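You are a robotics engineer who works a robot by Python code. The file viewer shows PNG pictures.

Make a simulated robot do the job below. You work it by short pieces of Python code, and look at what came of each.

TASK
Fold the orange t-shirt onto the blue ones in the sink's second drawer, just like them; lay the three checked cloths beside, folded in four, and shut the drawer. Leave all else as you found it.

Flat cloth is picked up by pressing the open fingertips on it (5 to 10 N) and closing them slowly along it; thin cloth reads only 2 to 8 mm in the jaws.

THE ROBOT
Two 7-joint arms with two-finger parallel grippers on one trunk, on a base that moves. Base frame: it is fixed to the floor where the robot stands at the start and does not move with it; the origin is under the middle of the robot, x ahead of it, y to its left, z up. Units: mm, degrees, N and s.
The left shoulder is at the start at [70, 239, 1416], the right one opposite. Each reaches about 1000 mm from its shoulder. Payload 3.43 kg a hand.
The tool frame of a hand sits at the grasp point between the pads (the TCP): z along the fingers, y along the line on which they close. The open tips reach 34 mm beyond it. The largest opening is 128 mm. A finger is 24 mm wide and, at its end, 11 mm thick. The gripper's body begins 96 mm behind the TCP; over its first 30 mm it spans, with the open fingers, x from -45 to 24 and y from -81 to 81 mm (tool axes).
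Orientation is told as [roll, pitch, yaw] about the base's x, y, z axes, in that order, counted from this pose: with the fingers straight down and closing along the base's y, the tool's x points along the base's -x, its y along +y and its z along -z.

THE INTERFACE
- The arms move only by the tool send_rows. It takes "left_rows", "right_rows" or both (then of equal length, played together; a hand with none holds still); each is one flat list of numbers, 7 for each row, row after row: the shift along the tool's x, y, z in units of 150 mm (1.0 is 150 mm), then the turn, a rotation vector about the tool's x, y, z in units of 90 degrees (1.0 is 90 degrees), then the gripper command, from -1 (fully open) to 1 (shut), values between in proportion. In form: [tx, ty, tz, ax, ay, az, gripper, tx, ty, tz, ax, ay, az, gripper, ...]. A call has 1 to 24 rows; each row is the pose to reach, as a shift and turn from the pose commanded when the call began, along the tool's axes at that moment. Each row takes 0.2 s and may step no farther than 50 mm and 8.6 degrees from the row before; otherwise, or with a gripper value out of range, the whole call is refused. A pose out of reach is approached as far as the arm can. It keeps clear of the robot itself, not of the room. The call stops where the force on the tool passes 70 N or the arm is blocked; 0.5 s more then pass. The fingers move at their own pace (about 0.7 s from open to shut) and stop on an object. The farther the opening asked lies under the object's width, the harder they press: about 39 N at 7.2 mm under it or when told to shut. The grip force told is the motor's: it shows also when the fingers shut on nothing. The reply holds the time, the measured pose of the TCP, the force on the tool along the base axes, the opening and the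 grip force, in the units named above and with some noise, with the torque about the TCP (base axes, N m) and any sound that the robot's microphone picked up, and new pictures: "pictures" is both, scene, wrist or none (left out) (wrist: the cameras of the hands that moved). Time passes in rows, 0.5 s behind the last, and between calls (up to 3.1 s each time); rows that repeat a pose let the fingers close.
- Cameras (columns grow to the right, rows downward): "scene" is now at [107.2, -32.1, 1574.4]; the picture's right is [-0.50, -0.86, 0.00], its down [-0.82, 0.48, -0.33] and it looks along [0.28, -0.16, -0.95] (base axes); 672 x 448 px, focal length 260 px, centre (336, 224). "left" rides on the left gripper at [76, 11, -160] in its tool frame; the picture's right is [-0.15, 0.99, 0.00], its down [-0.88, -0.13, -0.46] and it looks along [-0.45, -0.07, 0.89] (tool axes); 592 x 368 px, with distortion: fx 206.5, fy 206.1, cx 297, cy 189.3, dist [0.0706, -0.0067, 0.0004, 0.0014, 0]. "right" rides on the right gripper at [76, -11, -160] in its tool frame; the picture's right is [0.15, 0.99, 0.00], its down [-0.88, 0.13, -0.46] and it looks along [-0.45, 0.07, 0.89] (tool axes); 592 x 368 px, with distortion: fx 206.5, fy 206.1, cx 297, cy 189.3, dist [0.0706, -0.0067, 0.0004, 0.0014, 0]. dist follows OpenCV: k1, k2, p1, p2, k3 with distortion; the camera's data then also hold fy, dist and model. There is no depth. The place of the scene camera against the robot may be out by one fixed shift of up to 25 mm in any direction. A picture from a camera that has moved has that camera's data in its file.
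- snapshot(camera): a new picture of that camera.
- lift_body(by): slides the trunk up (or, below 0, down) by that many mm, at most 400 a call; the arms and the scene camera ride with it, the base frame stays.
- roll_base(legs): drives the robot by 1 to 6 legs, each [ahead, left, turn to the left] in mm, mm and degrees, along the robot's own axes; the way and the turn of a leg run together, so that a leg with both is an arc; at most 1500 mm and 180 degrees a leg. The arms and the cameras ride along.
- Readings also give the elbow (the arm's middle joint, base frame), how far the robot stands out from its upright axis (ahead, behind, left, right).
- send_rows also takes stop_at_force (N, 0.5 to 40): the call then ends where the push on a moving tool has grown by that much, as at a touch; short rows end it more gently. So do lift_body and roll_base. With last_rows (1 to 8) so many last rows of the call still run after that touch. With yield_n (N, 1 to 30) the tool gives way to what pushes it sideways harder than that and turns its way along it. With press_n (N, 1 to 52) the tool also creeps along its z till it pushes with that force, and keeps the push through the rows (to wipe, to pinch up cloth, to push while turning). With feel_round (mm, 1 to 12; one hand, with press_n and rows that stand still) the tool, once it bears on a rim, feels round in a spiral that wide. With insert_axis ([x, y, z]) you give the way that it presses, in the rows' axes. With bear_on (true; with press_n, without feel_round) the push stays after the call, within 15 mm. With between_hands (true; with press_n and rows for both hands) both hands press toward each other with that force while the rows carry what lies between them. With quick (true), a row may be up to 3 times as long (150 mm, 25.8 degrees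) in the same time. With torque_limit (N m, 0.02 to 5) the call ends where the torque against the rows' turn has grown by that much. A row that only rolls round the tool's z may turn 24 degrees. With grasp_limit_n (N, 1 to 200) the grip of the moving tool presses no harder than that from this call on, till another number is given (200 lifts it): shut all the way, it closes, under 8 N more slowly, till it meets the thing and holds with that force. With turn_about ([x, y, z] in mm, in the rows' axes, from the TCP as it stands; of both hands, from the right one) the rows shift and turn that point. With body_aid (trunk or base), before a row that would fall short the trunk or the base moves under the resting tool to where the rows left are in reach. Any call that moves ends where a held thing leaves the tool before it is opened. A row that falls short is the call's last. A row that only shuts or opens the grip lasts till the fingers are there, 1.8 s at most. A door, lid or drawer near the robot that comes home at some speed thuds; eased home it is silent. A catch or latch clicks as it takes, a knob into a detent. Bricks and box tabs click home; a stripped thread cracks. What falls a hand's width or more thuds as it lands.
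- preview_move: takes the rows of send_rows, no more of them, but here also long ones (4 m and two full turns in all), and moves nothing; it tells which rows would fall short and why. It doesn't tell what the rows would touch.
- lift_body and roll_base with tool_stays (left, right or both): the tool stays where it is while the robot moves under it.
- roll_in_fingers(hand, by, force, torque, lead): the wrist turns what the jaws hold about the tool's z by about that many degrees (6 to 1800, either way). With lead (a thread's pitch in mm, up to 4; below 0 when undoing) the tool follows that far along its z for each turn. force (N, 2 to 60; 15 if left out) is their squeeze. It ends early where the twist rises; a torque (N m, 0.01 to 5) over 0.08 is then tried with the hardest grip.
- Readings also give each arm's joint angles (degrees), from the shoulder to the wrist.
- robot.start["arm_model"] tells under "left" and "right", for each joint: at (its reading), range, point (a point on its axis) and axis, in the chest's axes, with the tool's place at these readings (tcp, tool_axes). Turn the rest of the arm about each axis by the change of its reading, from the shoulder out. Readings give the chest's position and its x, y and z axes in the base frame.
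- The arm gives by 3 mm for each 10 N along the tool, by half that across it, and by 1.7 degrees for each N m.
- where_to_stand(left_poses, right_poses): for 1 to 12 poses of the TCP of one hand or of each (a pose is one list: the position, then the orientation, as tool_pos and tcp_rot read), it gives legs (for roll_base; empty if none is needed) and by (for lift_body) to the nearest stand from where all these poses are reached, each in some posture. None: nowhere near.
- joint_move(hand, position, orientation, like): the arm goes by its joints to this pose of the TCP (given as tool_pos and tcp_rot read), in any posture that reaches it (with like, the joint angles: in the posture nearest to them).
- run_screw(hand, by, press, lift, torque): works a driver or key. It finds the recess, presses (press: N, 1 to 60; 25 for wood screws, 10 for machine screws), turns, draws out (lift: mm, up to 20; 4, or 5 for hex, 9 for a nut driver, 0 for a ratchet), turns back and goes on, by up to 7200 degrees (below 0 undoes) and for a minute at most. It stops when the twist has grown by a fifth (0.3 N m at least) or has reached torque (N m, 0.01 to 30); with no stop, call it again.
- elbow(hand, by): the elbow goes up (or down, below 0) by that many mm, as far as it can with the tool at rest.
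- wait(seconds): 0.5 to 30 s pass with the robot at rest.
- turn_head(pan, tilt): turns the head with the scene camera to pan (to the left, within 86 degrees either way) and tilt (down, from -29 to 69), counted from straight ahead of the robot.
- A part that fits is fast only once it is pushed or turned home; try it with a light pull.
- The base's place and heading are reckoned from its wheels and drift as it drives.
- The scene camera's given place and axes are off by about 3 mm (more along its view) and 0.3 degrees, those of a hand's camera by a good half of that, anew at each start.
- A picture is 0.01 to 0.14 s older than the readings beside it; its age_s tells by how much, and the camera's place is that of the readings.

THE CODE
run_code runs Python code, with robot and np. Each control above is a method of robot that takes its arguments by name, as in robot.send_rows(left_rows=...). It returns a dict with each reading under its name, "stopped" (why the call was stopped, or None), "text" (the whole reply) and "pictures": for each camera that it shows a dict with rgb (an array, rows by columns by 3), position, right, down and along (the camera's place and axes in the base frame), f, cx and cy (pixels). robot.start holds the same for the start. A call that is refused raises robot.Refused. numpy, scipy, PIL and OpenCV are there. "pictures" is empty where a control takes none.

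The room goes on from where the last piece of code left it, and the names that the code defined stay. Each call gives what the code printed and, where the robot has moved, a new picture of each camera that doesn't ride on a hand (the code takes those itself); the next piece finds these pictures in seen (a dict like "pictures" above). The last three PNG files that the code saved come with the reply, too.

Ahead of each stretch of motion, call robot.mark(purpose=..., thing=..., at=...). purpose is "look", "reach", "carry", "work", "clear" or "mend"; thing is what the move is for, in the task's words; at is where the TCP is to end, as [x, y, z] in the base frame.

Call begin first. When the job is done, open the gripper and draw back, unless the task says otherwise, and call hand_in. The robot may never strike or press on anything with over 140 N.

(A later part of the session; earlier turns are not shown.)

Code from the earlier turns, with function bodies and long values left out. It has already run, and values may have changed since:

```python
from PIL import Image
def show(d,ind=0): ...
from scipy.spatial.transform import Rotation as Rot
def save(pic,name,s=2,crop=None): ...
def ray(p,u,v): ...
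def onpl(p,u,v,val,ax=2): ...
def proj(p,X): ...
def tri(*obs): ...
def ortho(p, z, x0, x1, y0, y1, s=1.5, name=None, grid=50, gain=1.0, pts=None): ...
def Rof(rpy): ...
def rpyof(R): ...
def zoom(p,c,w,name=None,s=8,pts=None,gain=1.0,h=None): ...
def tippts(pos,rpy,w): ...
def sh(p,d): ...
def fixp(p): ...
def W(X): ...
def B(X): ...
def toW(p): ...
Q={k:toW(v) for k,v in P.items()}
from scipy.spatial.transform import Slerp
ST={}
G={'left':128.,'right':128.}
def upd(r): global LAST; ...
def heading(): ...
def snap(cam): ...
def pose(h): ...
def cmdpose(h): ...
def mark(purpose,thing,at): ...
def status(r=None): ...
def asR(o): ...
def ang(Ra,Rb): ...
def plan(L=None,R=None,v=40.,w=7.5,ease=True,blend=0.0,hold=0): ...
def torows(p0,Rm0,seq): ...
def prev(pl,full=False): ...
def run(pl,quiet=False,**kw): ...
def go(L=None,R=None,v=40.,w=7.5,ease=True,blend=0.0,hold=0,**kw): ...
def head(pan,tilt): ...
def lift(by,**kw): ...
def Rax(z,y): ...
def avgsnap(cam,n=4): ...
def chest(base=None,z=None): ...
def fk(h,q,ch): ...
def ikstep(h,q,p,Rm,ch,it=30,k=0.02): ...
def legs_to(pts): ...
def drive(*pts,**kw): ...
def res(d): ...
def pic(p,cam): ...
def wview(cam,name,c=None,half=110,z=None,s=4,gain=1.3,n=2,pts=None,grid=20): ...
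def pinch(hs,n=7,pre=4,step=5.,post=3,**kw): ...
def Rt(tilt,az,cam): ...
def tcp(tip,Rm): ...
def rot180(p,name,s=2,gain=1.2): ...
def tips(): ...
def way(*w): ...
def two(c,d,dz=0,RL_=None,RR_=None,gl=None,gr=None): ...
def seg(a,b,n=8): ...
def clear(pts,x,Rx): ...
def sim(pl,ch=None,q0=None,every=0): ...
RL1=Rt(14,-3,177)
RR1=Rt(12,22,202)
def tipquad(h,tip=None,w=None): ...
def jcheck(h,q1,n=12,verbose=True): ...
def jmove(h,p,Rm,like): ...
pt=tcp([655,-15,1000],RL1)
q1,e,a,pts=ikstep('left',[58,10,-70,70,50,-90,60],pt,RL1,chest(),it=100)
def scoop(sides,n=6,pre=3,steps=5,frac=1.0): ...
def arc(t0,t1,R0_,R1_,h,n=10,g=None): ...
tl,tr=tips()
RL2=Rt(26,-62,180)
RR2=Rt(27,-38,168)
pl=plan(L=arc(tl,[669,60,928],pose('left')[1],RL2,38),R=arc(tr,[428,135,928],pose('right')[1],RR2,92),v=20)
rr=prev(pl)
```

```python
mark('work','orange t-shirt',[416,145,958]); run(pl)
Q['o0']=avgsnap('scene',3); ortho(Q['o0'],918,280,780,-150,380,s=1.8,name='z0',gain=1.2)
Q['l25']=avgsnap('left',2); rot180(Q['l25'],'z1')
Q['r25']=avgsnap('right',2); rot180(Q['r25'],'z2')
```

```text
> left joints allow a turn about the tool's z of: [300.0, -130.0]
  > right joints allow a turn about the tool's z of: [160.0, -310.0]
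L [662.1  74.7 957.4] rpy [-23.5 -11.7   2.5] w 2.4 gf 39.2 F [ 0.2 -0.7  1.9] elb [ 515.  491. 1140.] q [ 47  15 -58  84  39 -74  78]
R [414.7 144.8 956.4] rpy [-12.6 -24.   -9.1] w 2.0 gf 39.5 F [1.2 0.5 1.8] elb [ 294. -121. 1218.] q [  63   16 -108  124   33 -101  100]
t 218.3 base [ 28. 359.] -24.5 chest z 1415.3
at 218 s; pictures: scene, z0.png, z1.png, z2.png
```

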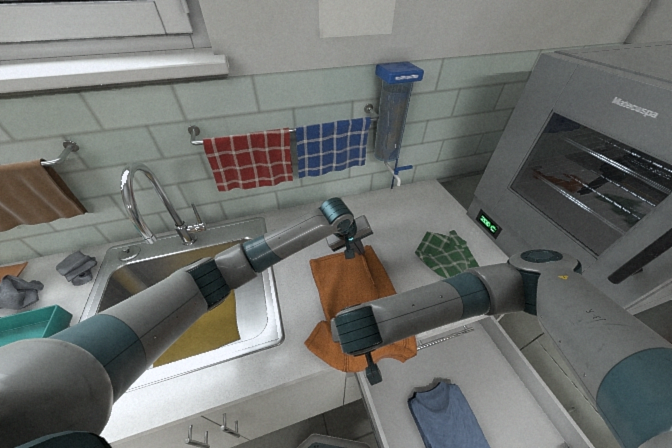

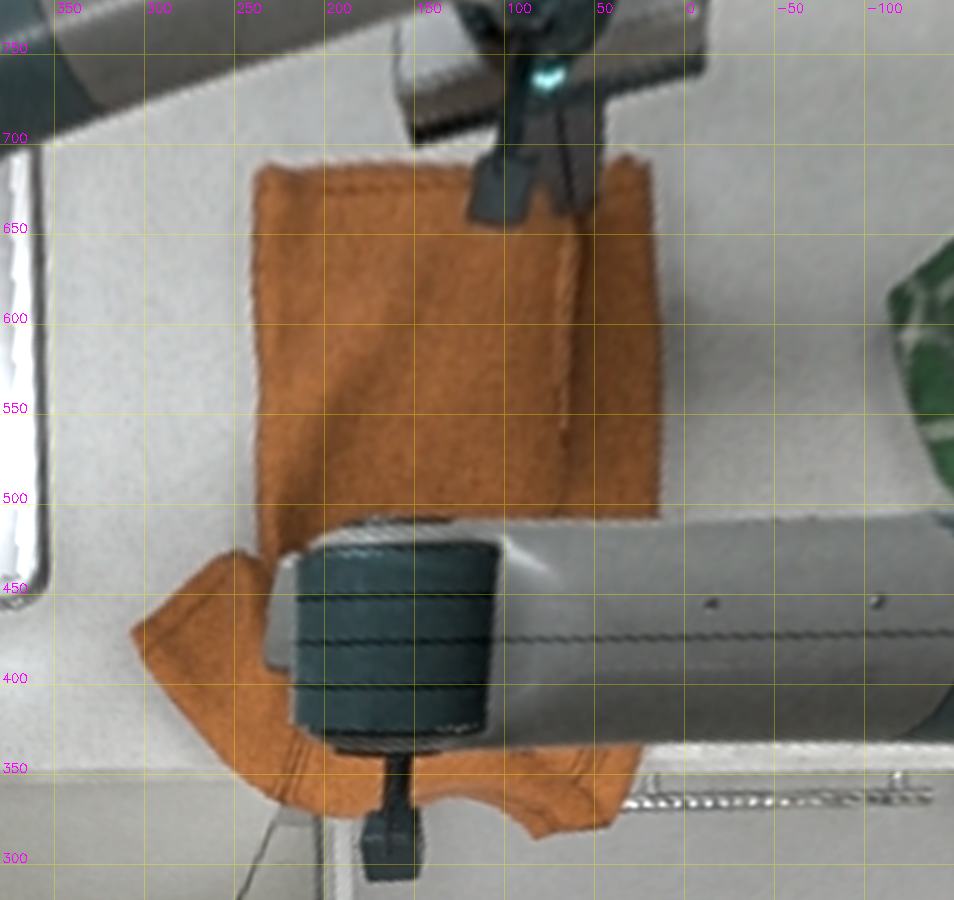

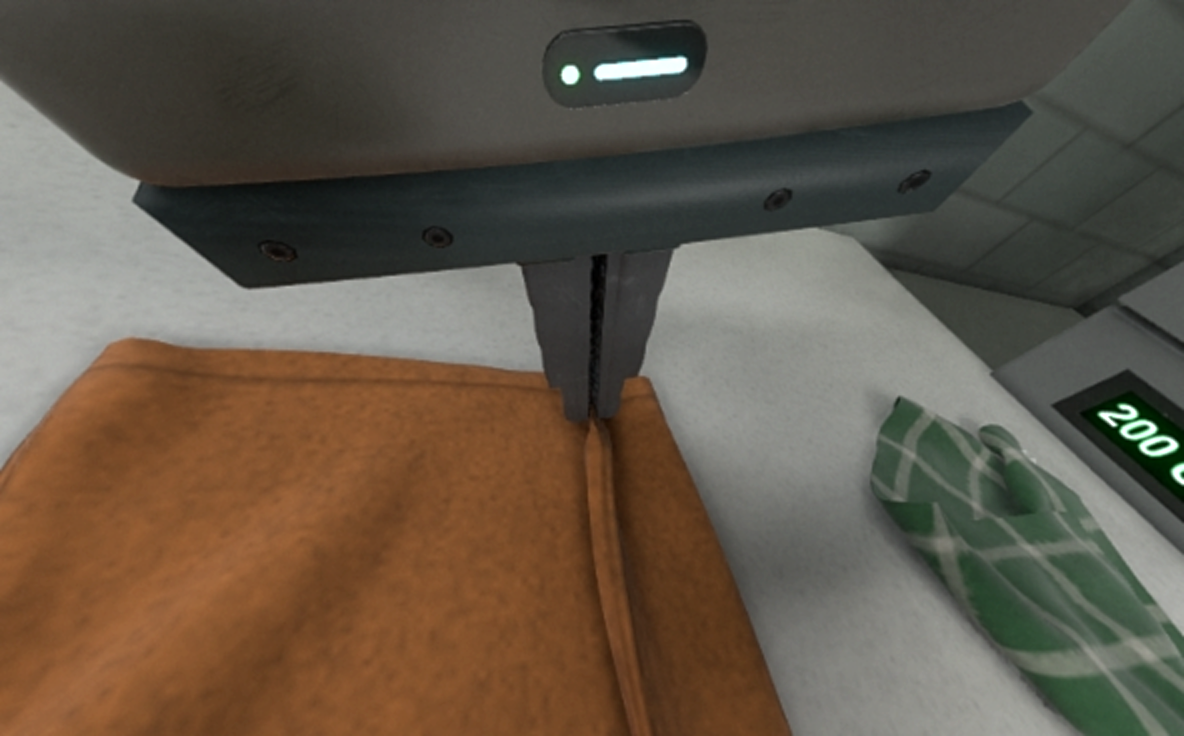

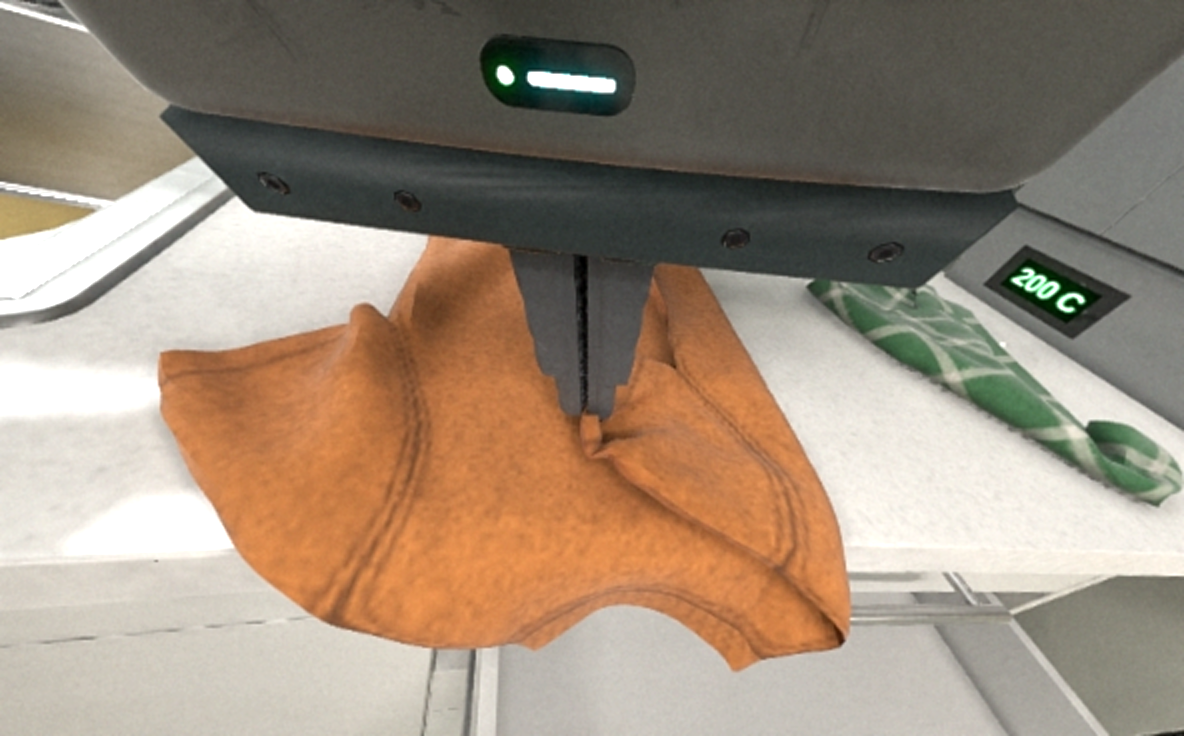

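```python
mark('clear','orange t-shirt',[430,200,1010])
tl,tr=tips(); Ra=pose('left')[1]; Rb=pose('right')[1]
pl=plan(L=way((tl+[0,9,4],Ra,16),(tl+[0,24,8],Ra,20),(tl+[0,45,45],Ra,27)),R=way((tr+[0,9,3],Rb,16),(tr+[0,24,8],Rb,20),(tr+[0,45,45],Rb,27)),v=12,ease=False); run(pl,quiet=True)
mark('reach','orange t-shirt',[440,280,945])
RL3=Rt(0,0,180); RR3=Rt(14,-35,145)
pl=plan(L=way(([668,228,958],RL3,27)),R=way(([438,280,958],RR3,27)),v=30); sim(pl); rr=prev(pl)
```

```text
l 4 [668. 228. 992.] err 0 0 elb [ 557.  545. 1187.] sw 603 [  53   24  -59   87   56 -100   75]
  max err 1 clear {'tap': 97}
r 4 [431. 285. 991.] err 0 0 elb [ 343.  -18. 1201.] sw 481 [  60    1  -96  113   48 -103  121]
  max err 0 clear {}
  arm-arm axis dist 203
every row is in reach
at 220 s; pictures: scene
```

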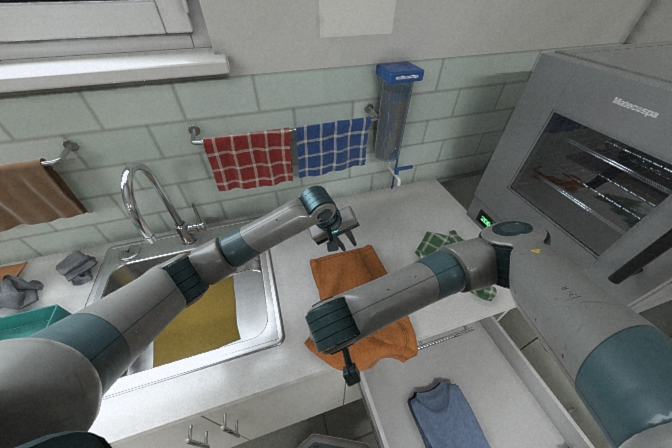

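```python
run(pl)
Q['l26']=wview('left','z0',c=[640,150],half=150,s=2.8,z=916,pts=tipquad('left'),gain=1.1)
Q['r26']=wview('right','z1',c=[420,190],half=170,s=2.8,z=916,pts=tipquad('right'),gain=1.1)
rot180(Q['l26'],'z2')
```

```text
> left joints allow a turn about the tool's z of: [250.0, -110.0]
  > right joints allow a turn about the tool's z of: [60.0, -280.0]
L [668.2 227.7 993.1] rpy [ 0.2 -0.1  0.1] w 26.9 gf 0.1 F [-0.4 -0.2 -0.1] elb [ 552.  544. 1186.] q [  53   24  -58   88   55 -101   75]
R [431.  284.6 991.2] rpy [ -0.2 -14.  -35. ] w 27.5 gf 0.1 F [0.6 0.2 0.5] elb [ 352.  -17. 1219.] q [  63    0  -98  114   50 -101  124]
t 221.7 base [ 28. 359.] -24.5 chest z 1415.5
at 222 s; pictures: scene, z0.png, z1.png, z2.png
```

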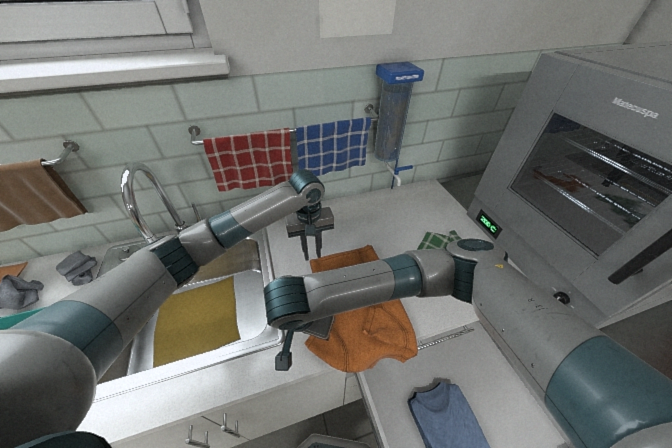

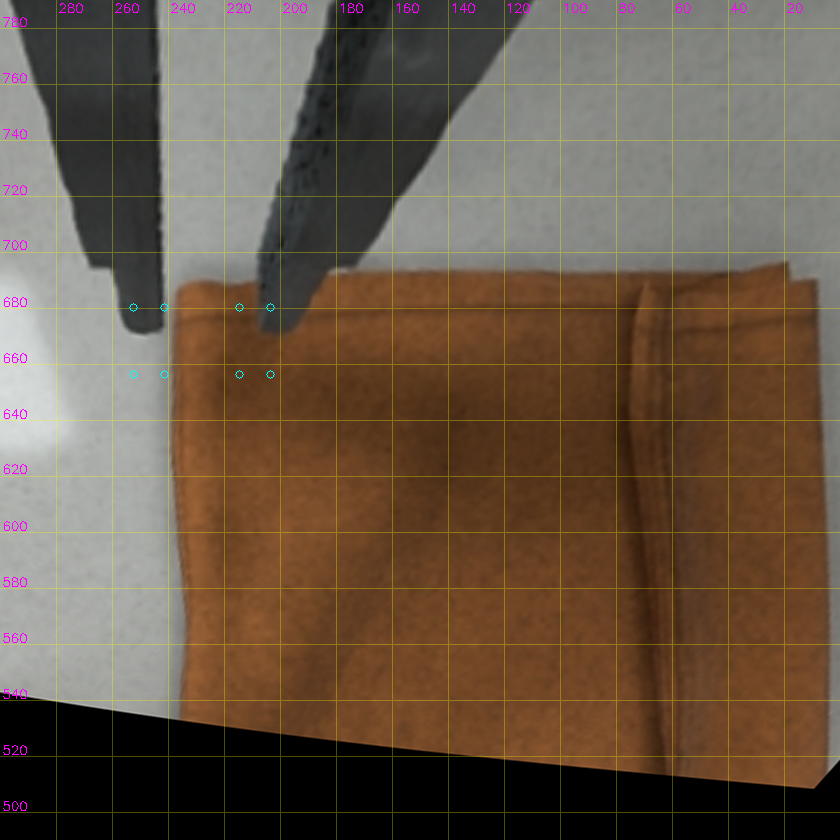

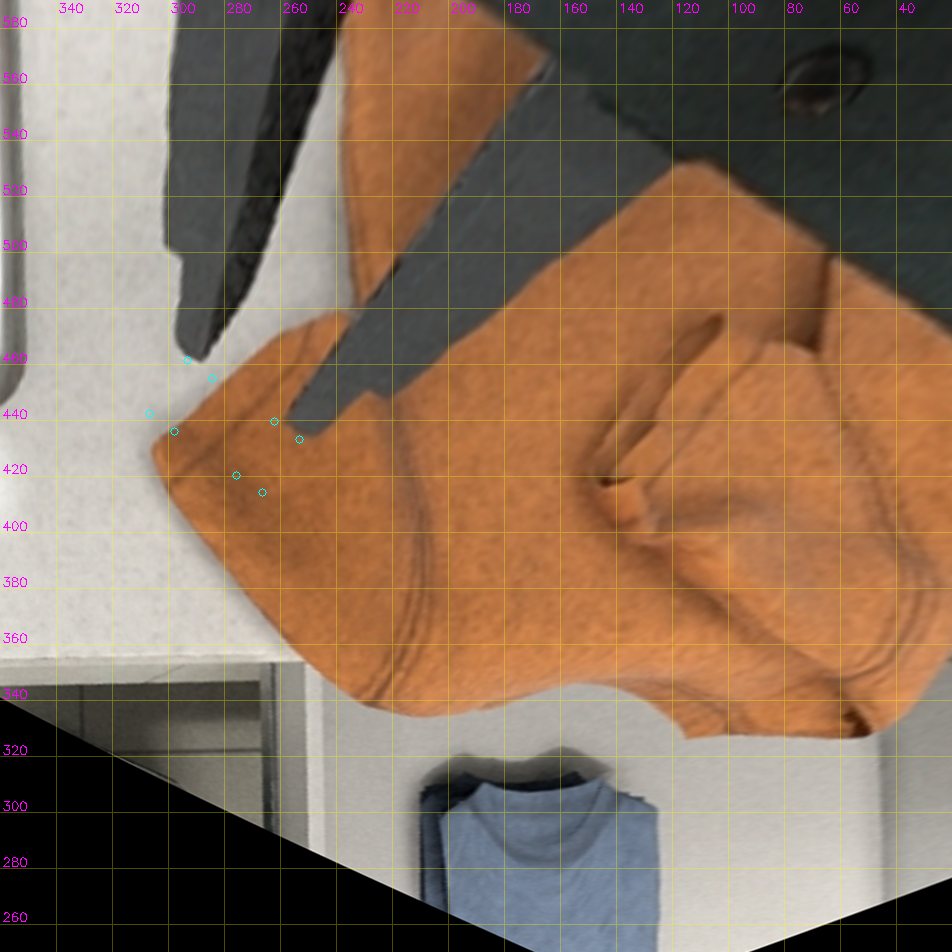

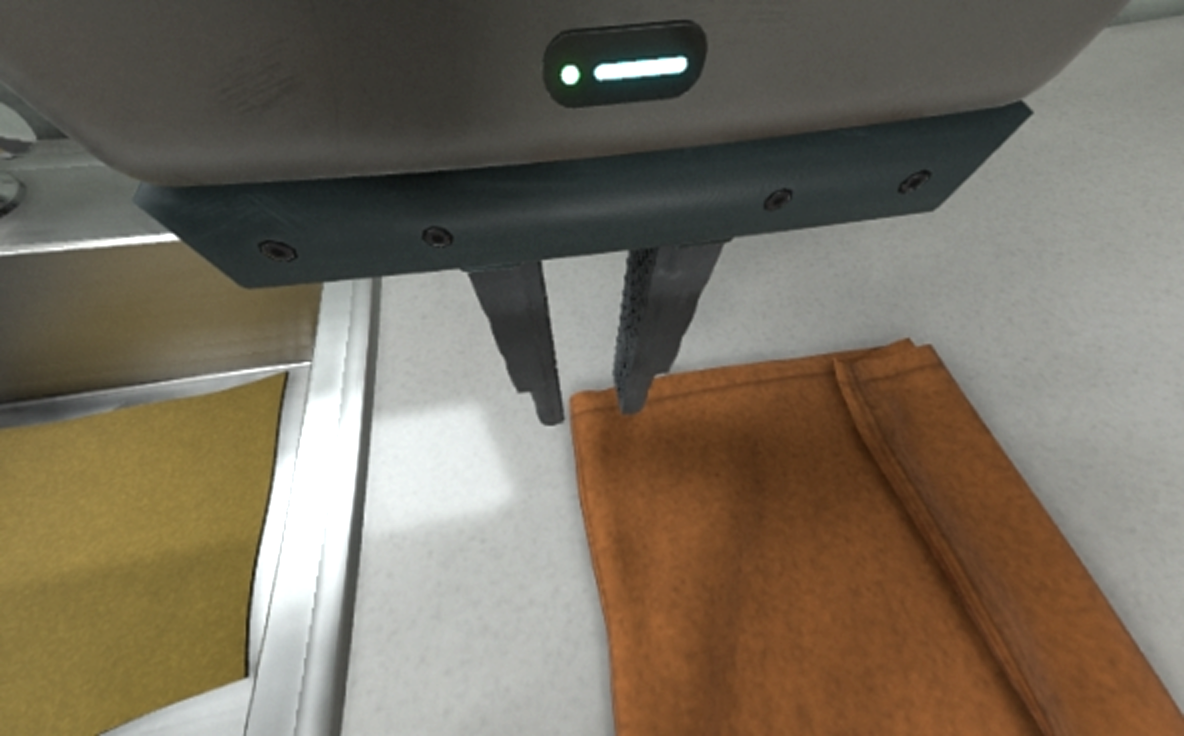

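```python
go(L=way(([671,230.5,919],RL3,27)),R=way(([440,282,921],RR3,27)),v=18,quiet=True)
scoop({'left':-1,'right':-1})
tl,tr=tips(); print(tl,tr)
RL4=Rt(18,70,178); RR4=Rt(26,50,205)
pl=plan(L=arc(tl,[671,126,928],pose('left')[1],RL4,36),R=arc(tr,[432,88,932],pose('right')[1],RR4,75),v=20)
sim(pl); rr=prev(pl)
if 'every row' in rr['text'] and min(ST['left_grip_width'],ST['right_grip_width'])>1.2:
    mark('work','orange t-shirt',[425,78,962]); run(pl)
    Q['l27']=avgsnap('left',2); rot180(Q['l27'],'z1')
    Q['r27']=avgsnap('right',2); rot180(Q['r27'],'z2')
```

```text
touch {'left': (array([670.5, 229.9, 913.3]), array([-0.6,  0.3,  1.6])), 'right': (array([440.3, 281. , 918.3]), array([0.5, 0.3, 0.8]))}
  > left joints allow a turn about the tool's z of: [250.0, -130.0]
  > right joints allow a turn about the tool's z of: [80.0, -320.0]
L [671.  218.4 946.9] rpy [ 0.2 -0.1 -0.2] w 2.4 gf 39.5 F [-0.1  1.3  6.5] elb [ 544.  533. 1172.] q [ 51  22 -60  82  52 -96  73]
R [427.5 275.6 948.5] rpy [  0.4 -13.7 -35. ] w 2.0 gf 39.7 F [1.5 1.1 5.2] elb [ 336.  -29. 1200.] q [  61    2 -102  111   46  -97  122]
t 226.0 base [ 28. 359.] -24.5 chest z 1415.4
[671.02989392 218.5000722  912.90025892] [434.18903594 271.13791934 915.4681349 ]
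l 14 [667. 116. 960.] err 0 0 elb [ 526.  363. 1221.] sw 714 [  62    0  -71   54   46 -101   72]
  max err 0 clear {'counter': 103}
r 14 [422.  77. 963.] err 0 0 elb [ 181. -258. 1312.] sw 451 [  74   42 -112  119   55  -43   40]
  max err 0 clear {'ovenhandle': 79, 'oven': 97, 'counter': 110}
  arm-arm axis dist 202
every row is in reach
  > left joints allow a turn about the tool's z of: [250.0, -130.0]
  > right joints allow a turn about the tool's z of: [200.0, -250.0]
L [667.2 115.4 960.1] rpy [17.  -5.2 -2.8] w 2.4 gf 39.3 F [-0.1 -0.4 -0.7] elb [ 525.  368. 1216.] q [  61    1  -70   56   45 -103   72]
R [422.3  76.6 962.8] rpy [ 11.4 -23.5  22.3] w 2.0 gf 38.5 F [ 0.3 -0.2 -0.5] elb [ 181. -259. 1310.] q [  74   41 -112  120   53  -44   42]
t 230.4 base [ 28. 359.] -24.5 chest z 1415.7
at 230 s; pictures: scene, z1.png, z2.png
```

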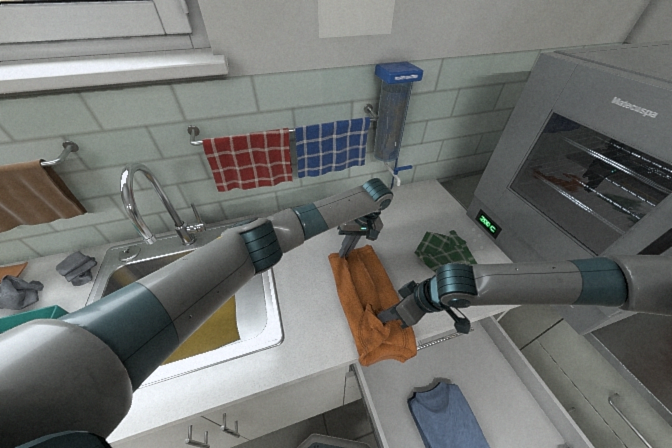

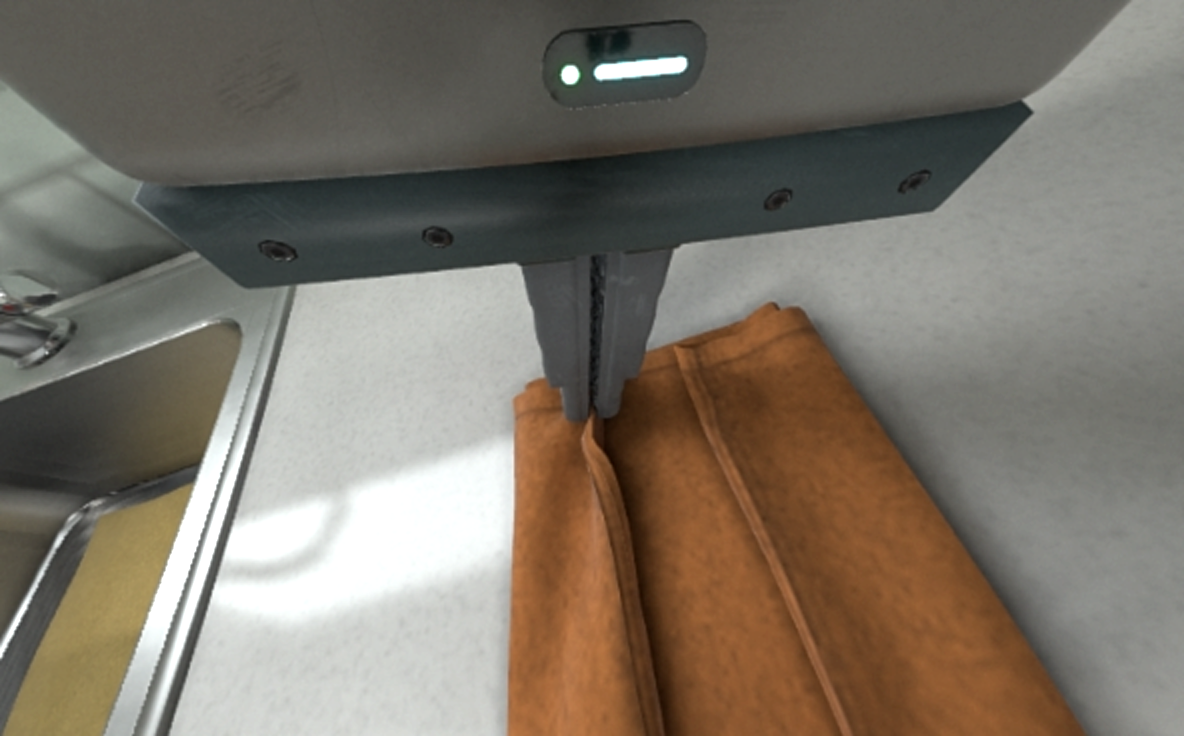

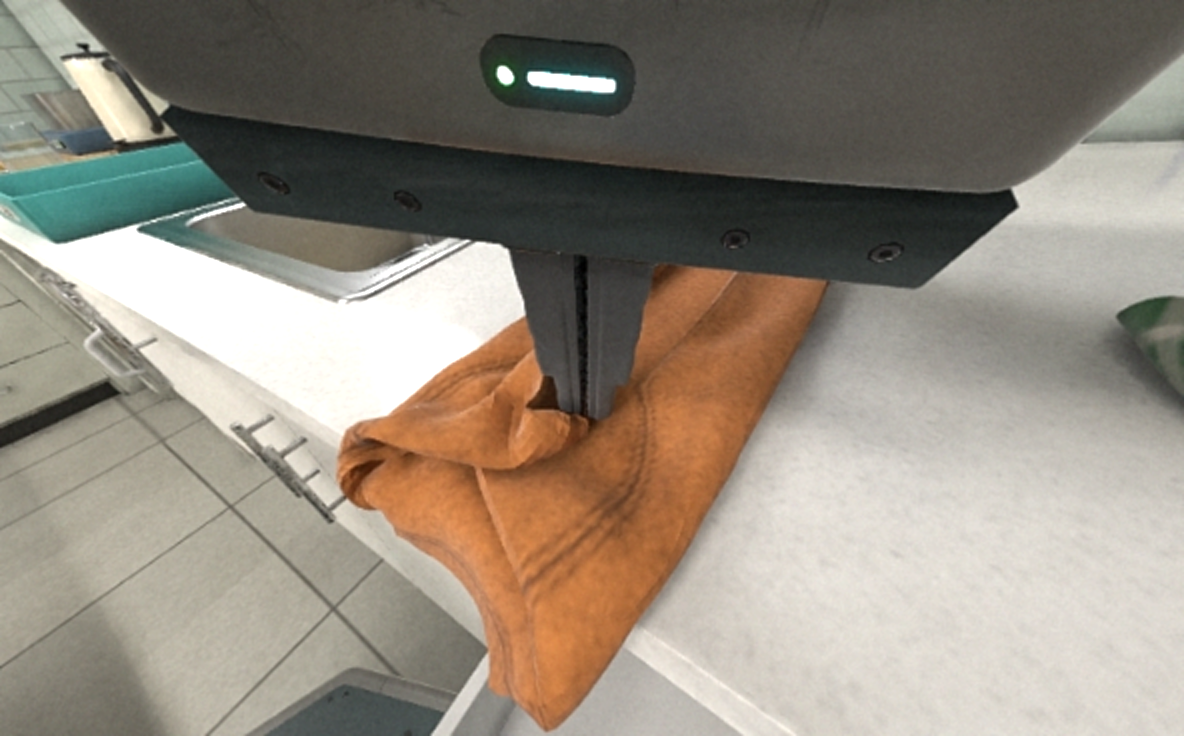

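```python
Q['o1']=avgsnap('scene',6); ortho(Q['o1'],920,280,740,-50,260,s=2.3,name='z0',gain=1.3,grid=20)
zoom(Q['o1'],(385,330),80,'z1',s=12,gain=1.4)
```

```text
at 230 s; pictures: z0.png, z1.png
```

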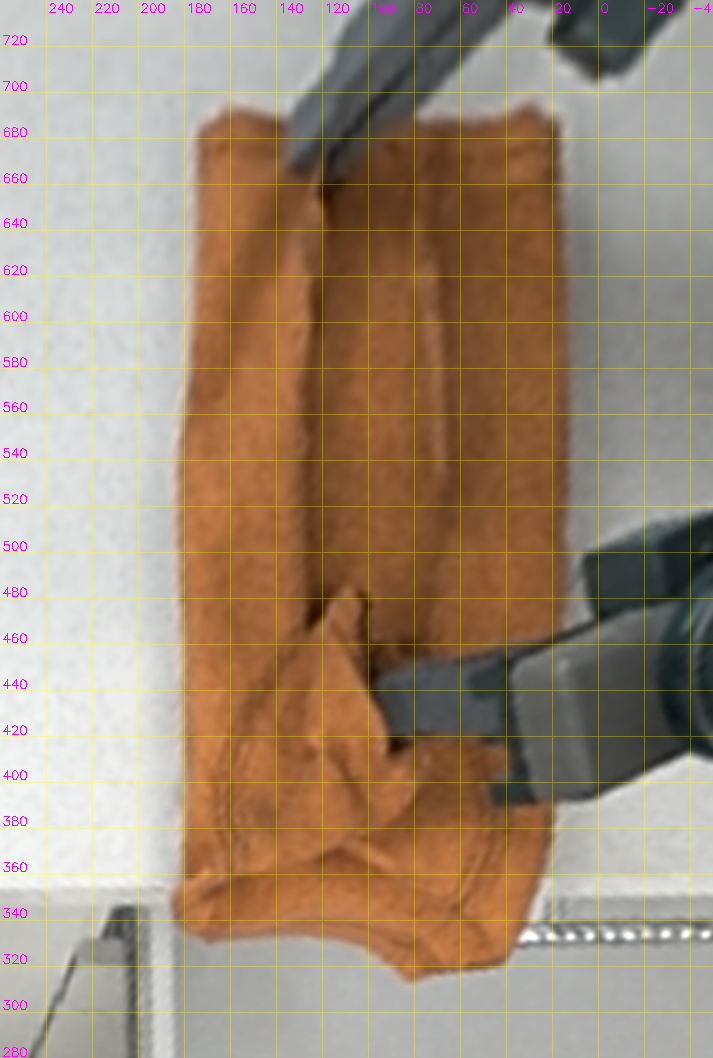

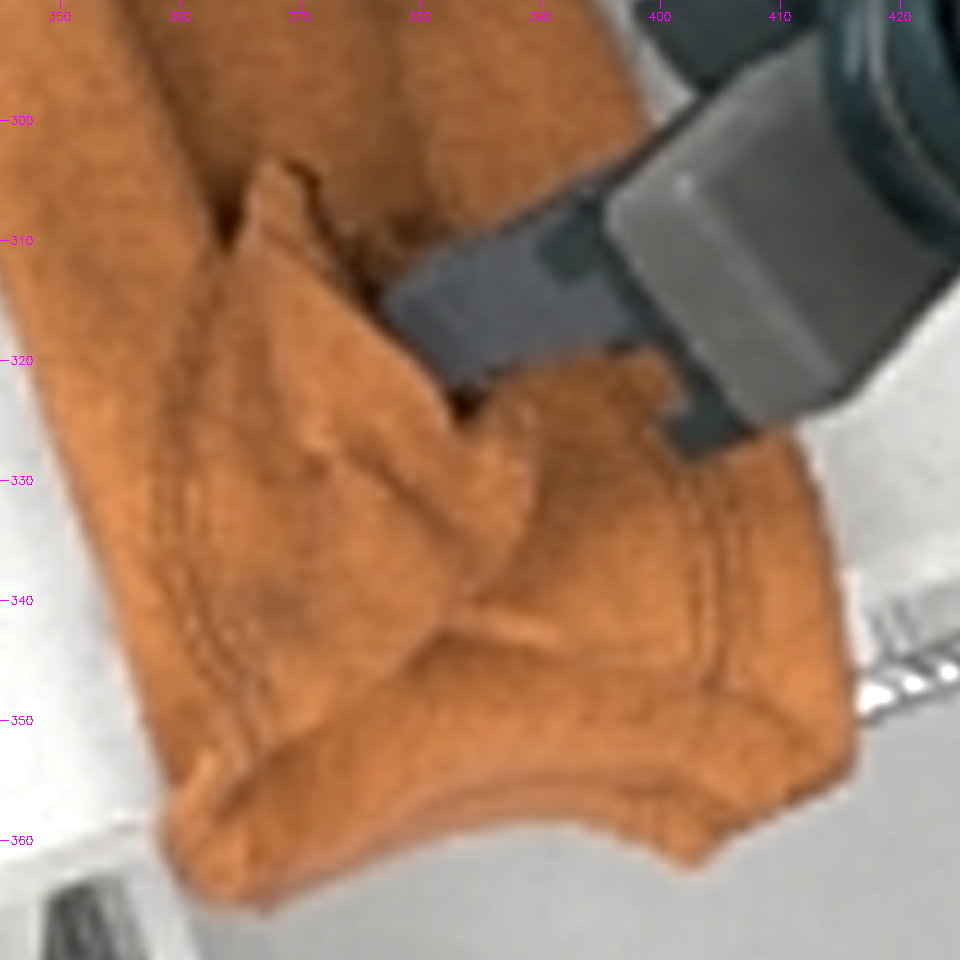

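```python
mark('clear','orange t-shirt',[430,35,1010])
tl,tr=tips(); Ra=pose('left')[1]; Rb=pose('right')[1]
pl=plan(L=way((tl+[0,-3,0],Ra,0),(tl+[0,-11,3],Ra,16),(tl+[0,-25,8],Ra,20),(tl+[0,-30,50],Ra,27)),R=way((tr+[0,-10,0],Rb,0),(tr+[0,-18,3],Rb,16),(tr+[0,-32,8],Rb,20),(tr+[0,-50,50],Rb,27)),v=12,ease=False); run(pl,quiet=True)
def Rv(zx,zy,cam):
    """fingers' lean given as angles toward +x and +y"""
    d=np.array([np.tan(np.radians(zx)),np.tan(np.radians(zy))]); return Rt(np.degrees(np.arctan(np.linalg.norm(d))),np.degrees(np.arctan2(d[1],d[0])),cam)
RL5=Rv(-4,-16,90); RR5=Rv(-2,16,270)
pl=plan(L=way(([675,160,985],Rv(0,-8,130),28),([680,146,960],RL5,28)),R=way(([560,30,1000],Rv(8,18,235),28),([680,46,960],RR5,28)),blend=1)
sim(pl); rr=prev(pl)
```

```text
l 13 [682. 155. 993.] err 0 0 elb [ 569.  533. 1210.] sw 633 [ 58  23 -64  79  67 -80 -18]
  max err 0 clear {'tap': 95}
r 13 [681.  37. 993.] err 0 0 elb [ 372.  -75. 1326.] sw 735 [  79    6 -105   44  111  -70  -82]
  max err 0 clear {'ovenhandle': 72, 'oven': 82}
  arm-arm axis dist 171
every row is in reach
at 232 s; pictures: scene
```

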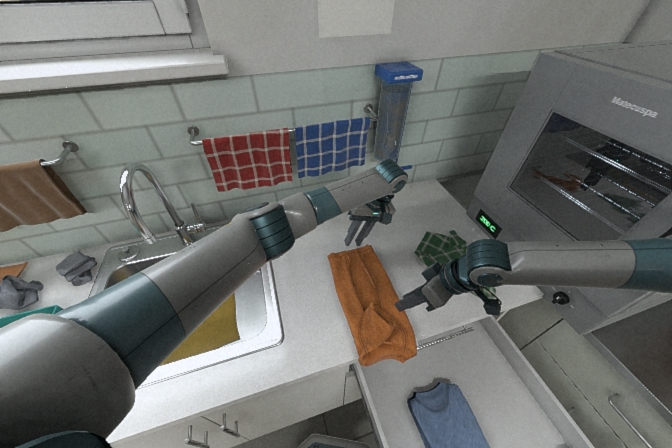

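```python
Q['o2']=avgsnap('scene',4); ortho(Q['o2'],920,280,740,-50,260,s=2.0,name='z2',gain=1.3,grid=20)
mark('reach','orange t-shirt',[682,155,948]); run(pl)
Q['l28']=wview('left','z0',c=[670,110],half=110,s=3.8,z=916,pts=tipquad('left'),gain=1.2)
Q['r28']=wview('right','z1',c=[670,80],half=110,s=3.8,z=916,pts=tipquad('right'),gain=1.2)
```

```text
> left joints allow a turn about the tool's z of: [150.0, -230.0]
  > right joints allow a turn about the tool's z of: [260.0, -90.0]
L [683.  156.1 992.1] rpy [ -3.9 -16.2 -89.3] w 26.9 gf 0.1 F [-0.8  0.3  0.4] elb [ 570.  539. 1214.] q [ 58  24 -66  81  68 -79 -17]
R [681.4  36.6 993.1] rpy [  2.2 -16.   89.7] w 26.9 gf 0.0 F [-0.7  0.7 -0.4] elb [ 366.  -80. 1326.] q [  79    7 -103   46  109  -70  -80]
t 236.6 base [ 28. 359.] -24.5 chest z 1414.4
at 237 s; pictures: scene, z2.png, z0.png, z1.png
```

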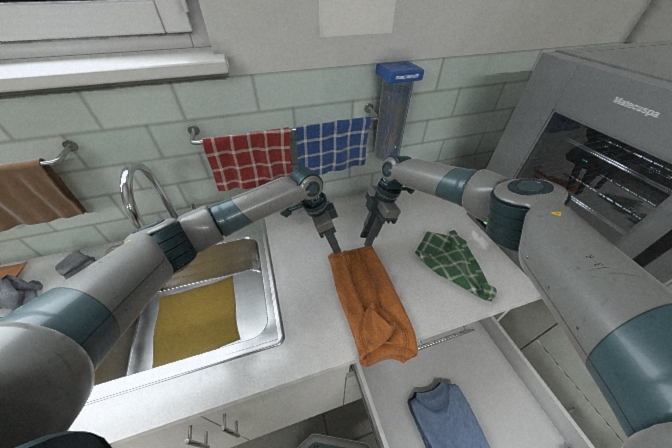

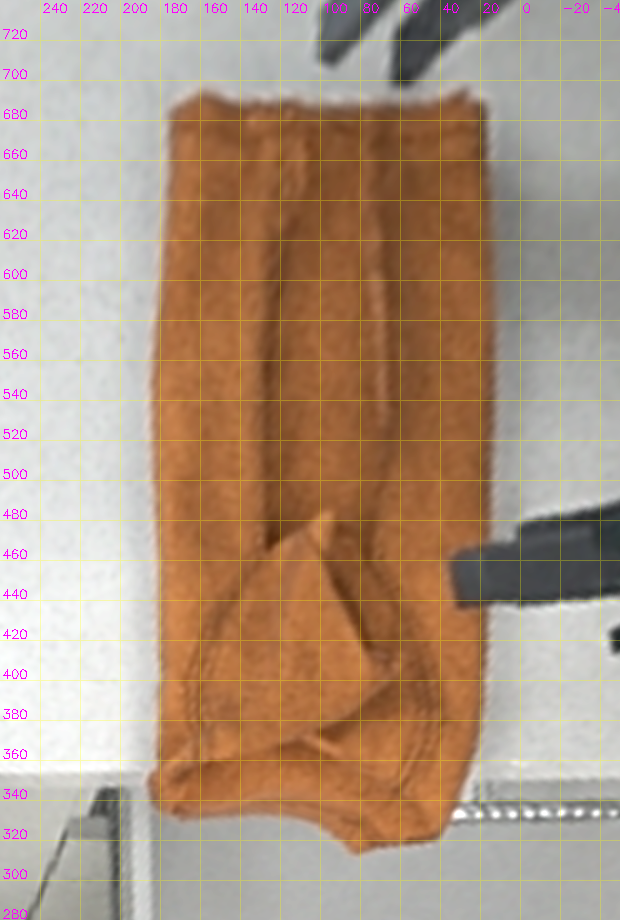

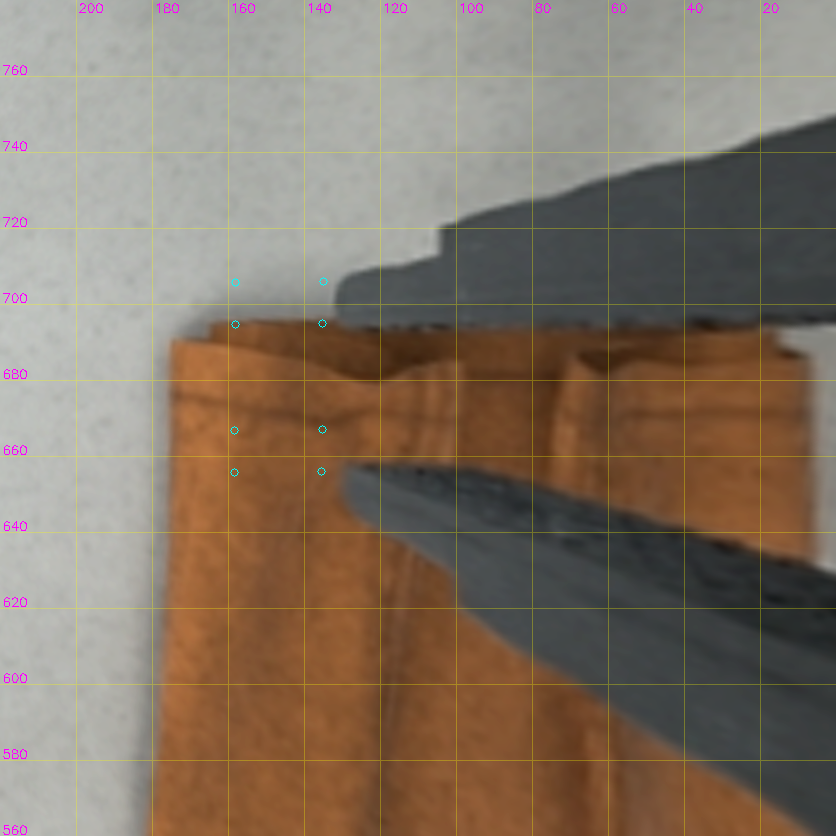

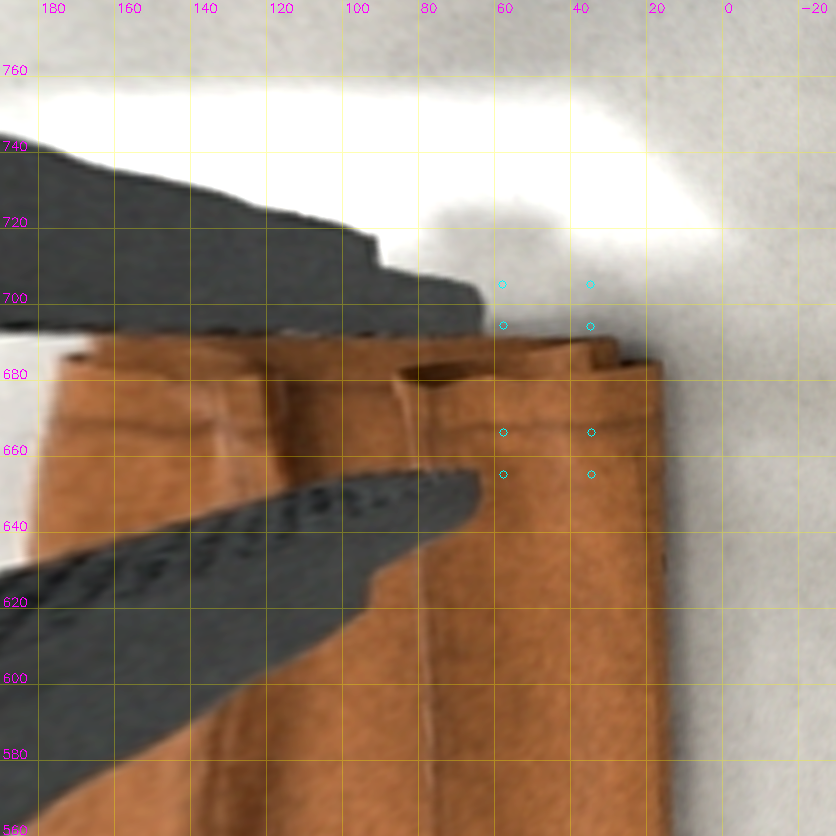

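```python
RL5=Rv(-6,-15,90); RR5=Rv(-5,15,270); print(RL5[:,1].round(2),RR5[:,1].round(2))
go(L=way(([680,147,923],RL5,38)),R=way(([678,46,923],RR5,38)),v=18,quiet=True)
scoop({'left':-1,'right':1},n=7,pre=4,steps=7)
tl,tr=tips(); print(tl,tr)
mark('work','orange t-shirt',[345,155,975])
go(L=way((tl+[-8,0,45],RL5)),R=way((tr+[-8,0,45],RR5)),v=15)
Q['l29']=avgsnap('left',2); im=zoom(Q['l29'],(280,150),200,None,s=5,gain=1.4,h=150); Image.fromarray(im[::-1,::-1]).save('z0.png')
Q['r29']=avgsnap('right',2); im=zoom(Q['r29'],(310,150),200,None,s=5,gain=1.3,h=150); Image.fromarray(im[::-1,::-1]).save('z1.png')
```

```text
[ 0.99 -0.01 -0.1 ] [-1.   -0.01  0.08]
touch {'left': (array([678.6, 145.4, 917.3]), array([0.5, 0.5, 1.5])), 'right': (array([678.6,  48.2, 915.5]), array([-0.6, -0.9,  7.9]))}
  > left joints allow a turn about the tool's z of: [150.0, -230.0]
  > right joints allow a turn about the tool's z of: [260.0, -90.0]
L [664.5 152.8 949.2] rpy [ -6.2 -15.2 -89.5] w 6.5 gf 5.1 F [2.2 1.1 6.7] elb [ 558.  529. 1194.] q [ 55  22 -67  77  68 -78 -19]
R [662.6  40.5 949.3] rpy [  4.7 -15.1  89.4] w 5.1 gf 6.5 F [0.9 0.9 5.8] elb [ 364.  -69. 1298.] q [  75    6 -103   44  107  -70  -81]
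t 241.7 base [ 28. 359.] -24.5 chest z 1414.5
[660.91656425 143.90421564 916.58134934] [659.94038767  49.36052604 916.58431192]
  > left joints allow a turn about the tool's z of: [160.0, -230.0]
  > right joints allow a turn about the tool's z of: [260.0, -90.0]
L [656.3 153.1 993.7] rpy [ -5.8 -14.7 -89.1] w 3.7 gf 39.2 F [-0.1 -0.3  0.2] elb [ 568.  536. 1209.] q [ 58  24 -66  84  68 -82 -14]
R [654.   40.5 992.4] rpy [  5.2 -15.1  89.2] w 4.8 gf 5.9 F [-1.2  0.8 -0.4] elb [ 357.  -98. 1325.] q [  79   10 -102   53  106  -73  -75]
t 243.2 base [ 28. 359.] -24.5 chest z 1414.4
at 243 s; pictures: scene, z0.png, z1.png
```

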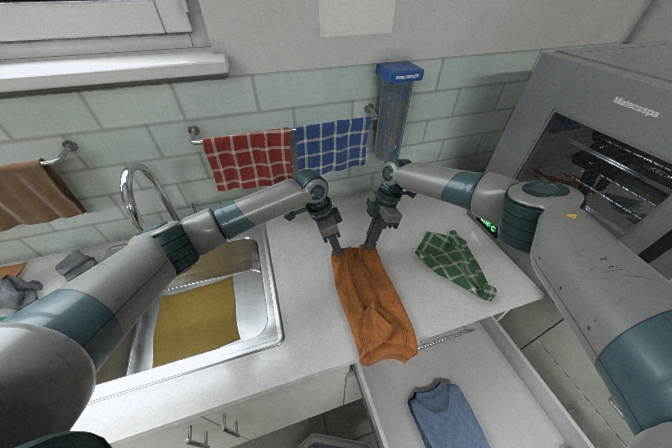

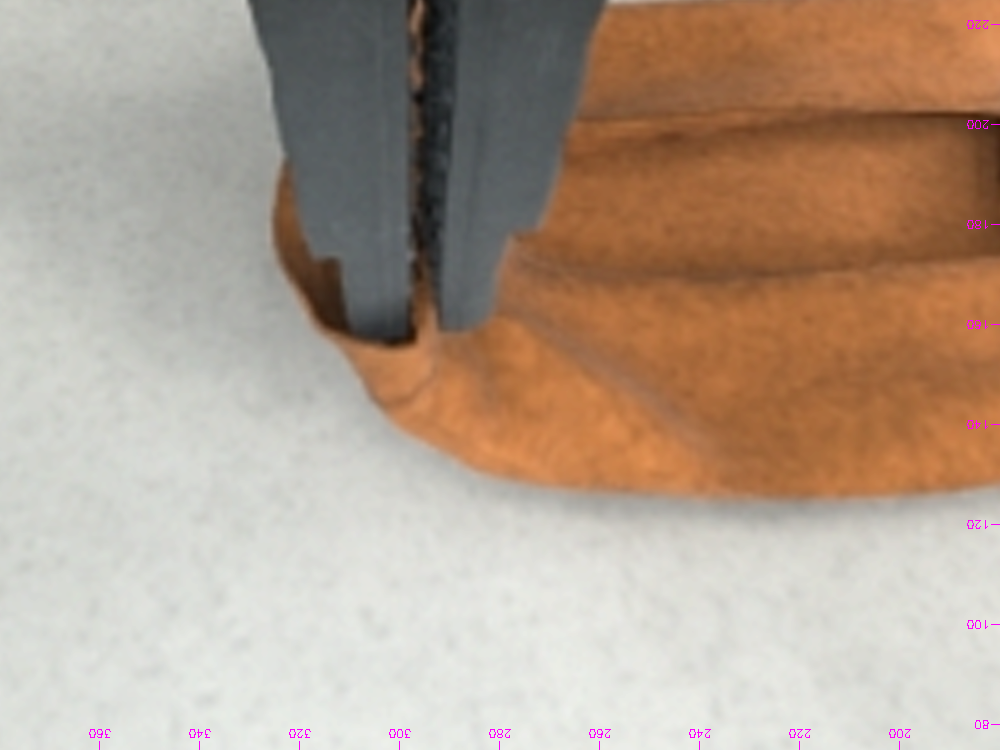

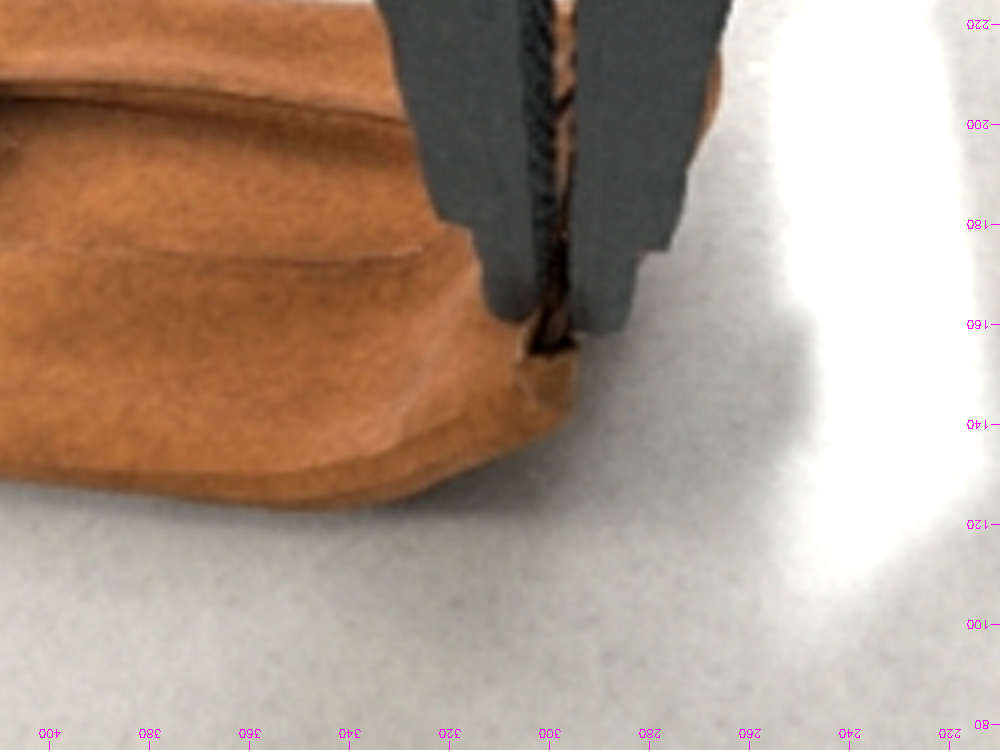

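```python
tl,tr=tips()
def halfarc(t,y1,Rs,Re,xf=508,Rr=153,H=132,zend=940):
    o=[]; sl=Slerp([0,1],Rot.from_matrix([Rs,Re]))
    for th in np.radians(np.linspace(32,180,11)):
        u=(th-np.radians(32))/np.radians(148)
        o.append(([xf+Rr*np.cos(th),t[1]+(y1-t[1])*u,916+(zend-916)*th/np.pi+H*np.sin(th)],sl(u).as_matrix()))
    return way(*o)
RL6=Rv(16,-20,90); RR6=Rv(16,20,270)
wl=halfarc(tl,152,RL5,RL6); wr=halfarc(tr,57,RR5,RR6)
pl=plan(L=wl,R=wr,v=22); sim(pl); rr=prev(pl)
if 'every row' in rr['text']:
    run(plan(L=wl[:7],R=wr[:7],v=22))
    Q['l30']=avgsnap('left',2); rot180(Q['l30'],'z0')
```

```text
l 19 [346. 163. 971.] err 0 0 elb [ 500.  493. 1118.] sw 394 [  46   15  -93  130   22 -101   39]
  max err 0 clear {'tap': 82}
r 19 [346.  46. 971.] err 0 0 elb [ 107. -290. 1312.] sw 396 [  71   52 -111  129   52  -46  -27]
  max err 0 clear {'ovenhandle': 76, 'oven': 82}
  arm-arm axis dist 169
every row is in reach
  > left joints allow a turn about the tool's z of: [270.0, -150.0]
  > right joints allow a turn about the tool's z of: [210.0, -130.0]
L [ 425.1  159.5 1077.7] rpy [  7.  -17.5 -91.4] w 3.7 gf 39.0 F [0.1 0.1 0.8] elb [ 552.  509. 1186.] q [  55   20  -74  130   50 -101   30]
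R [ 425.4   43.  1077.4] rpy [ -7.6 -17.5  91.4] w 4.8 gf 5.3 F [-0.5  0.3 -0.4] elb [ 182. -273. 1397.] q [  89   44 -108  122   84  -56  -37]
t 247.7 base [ 28. 359.] -24.5 chest z 1412.9
at 248 s; pictures: scene, z0.png
```

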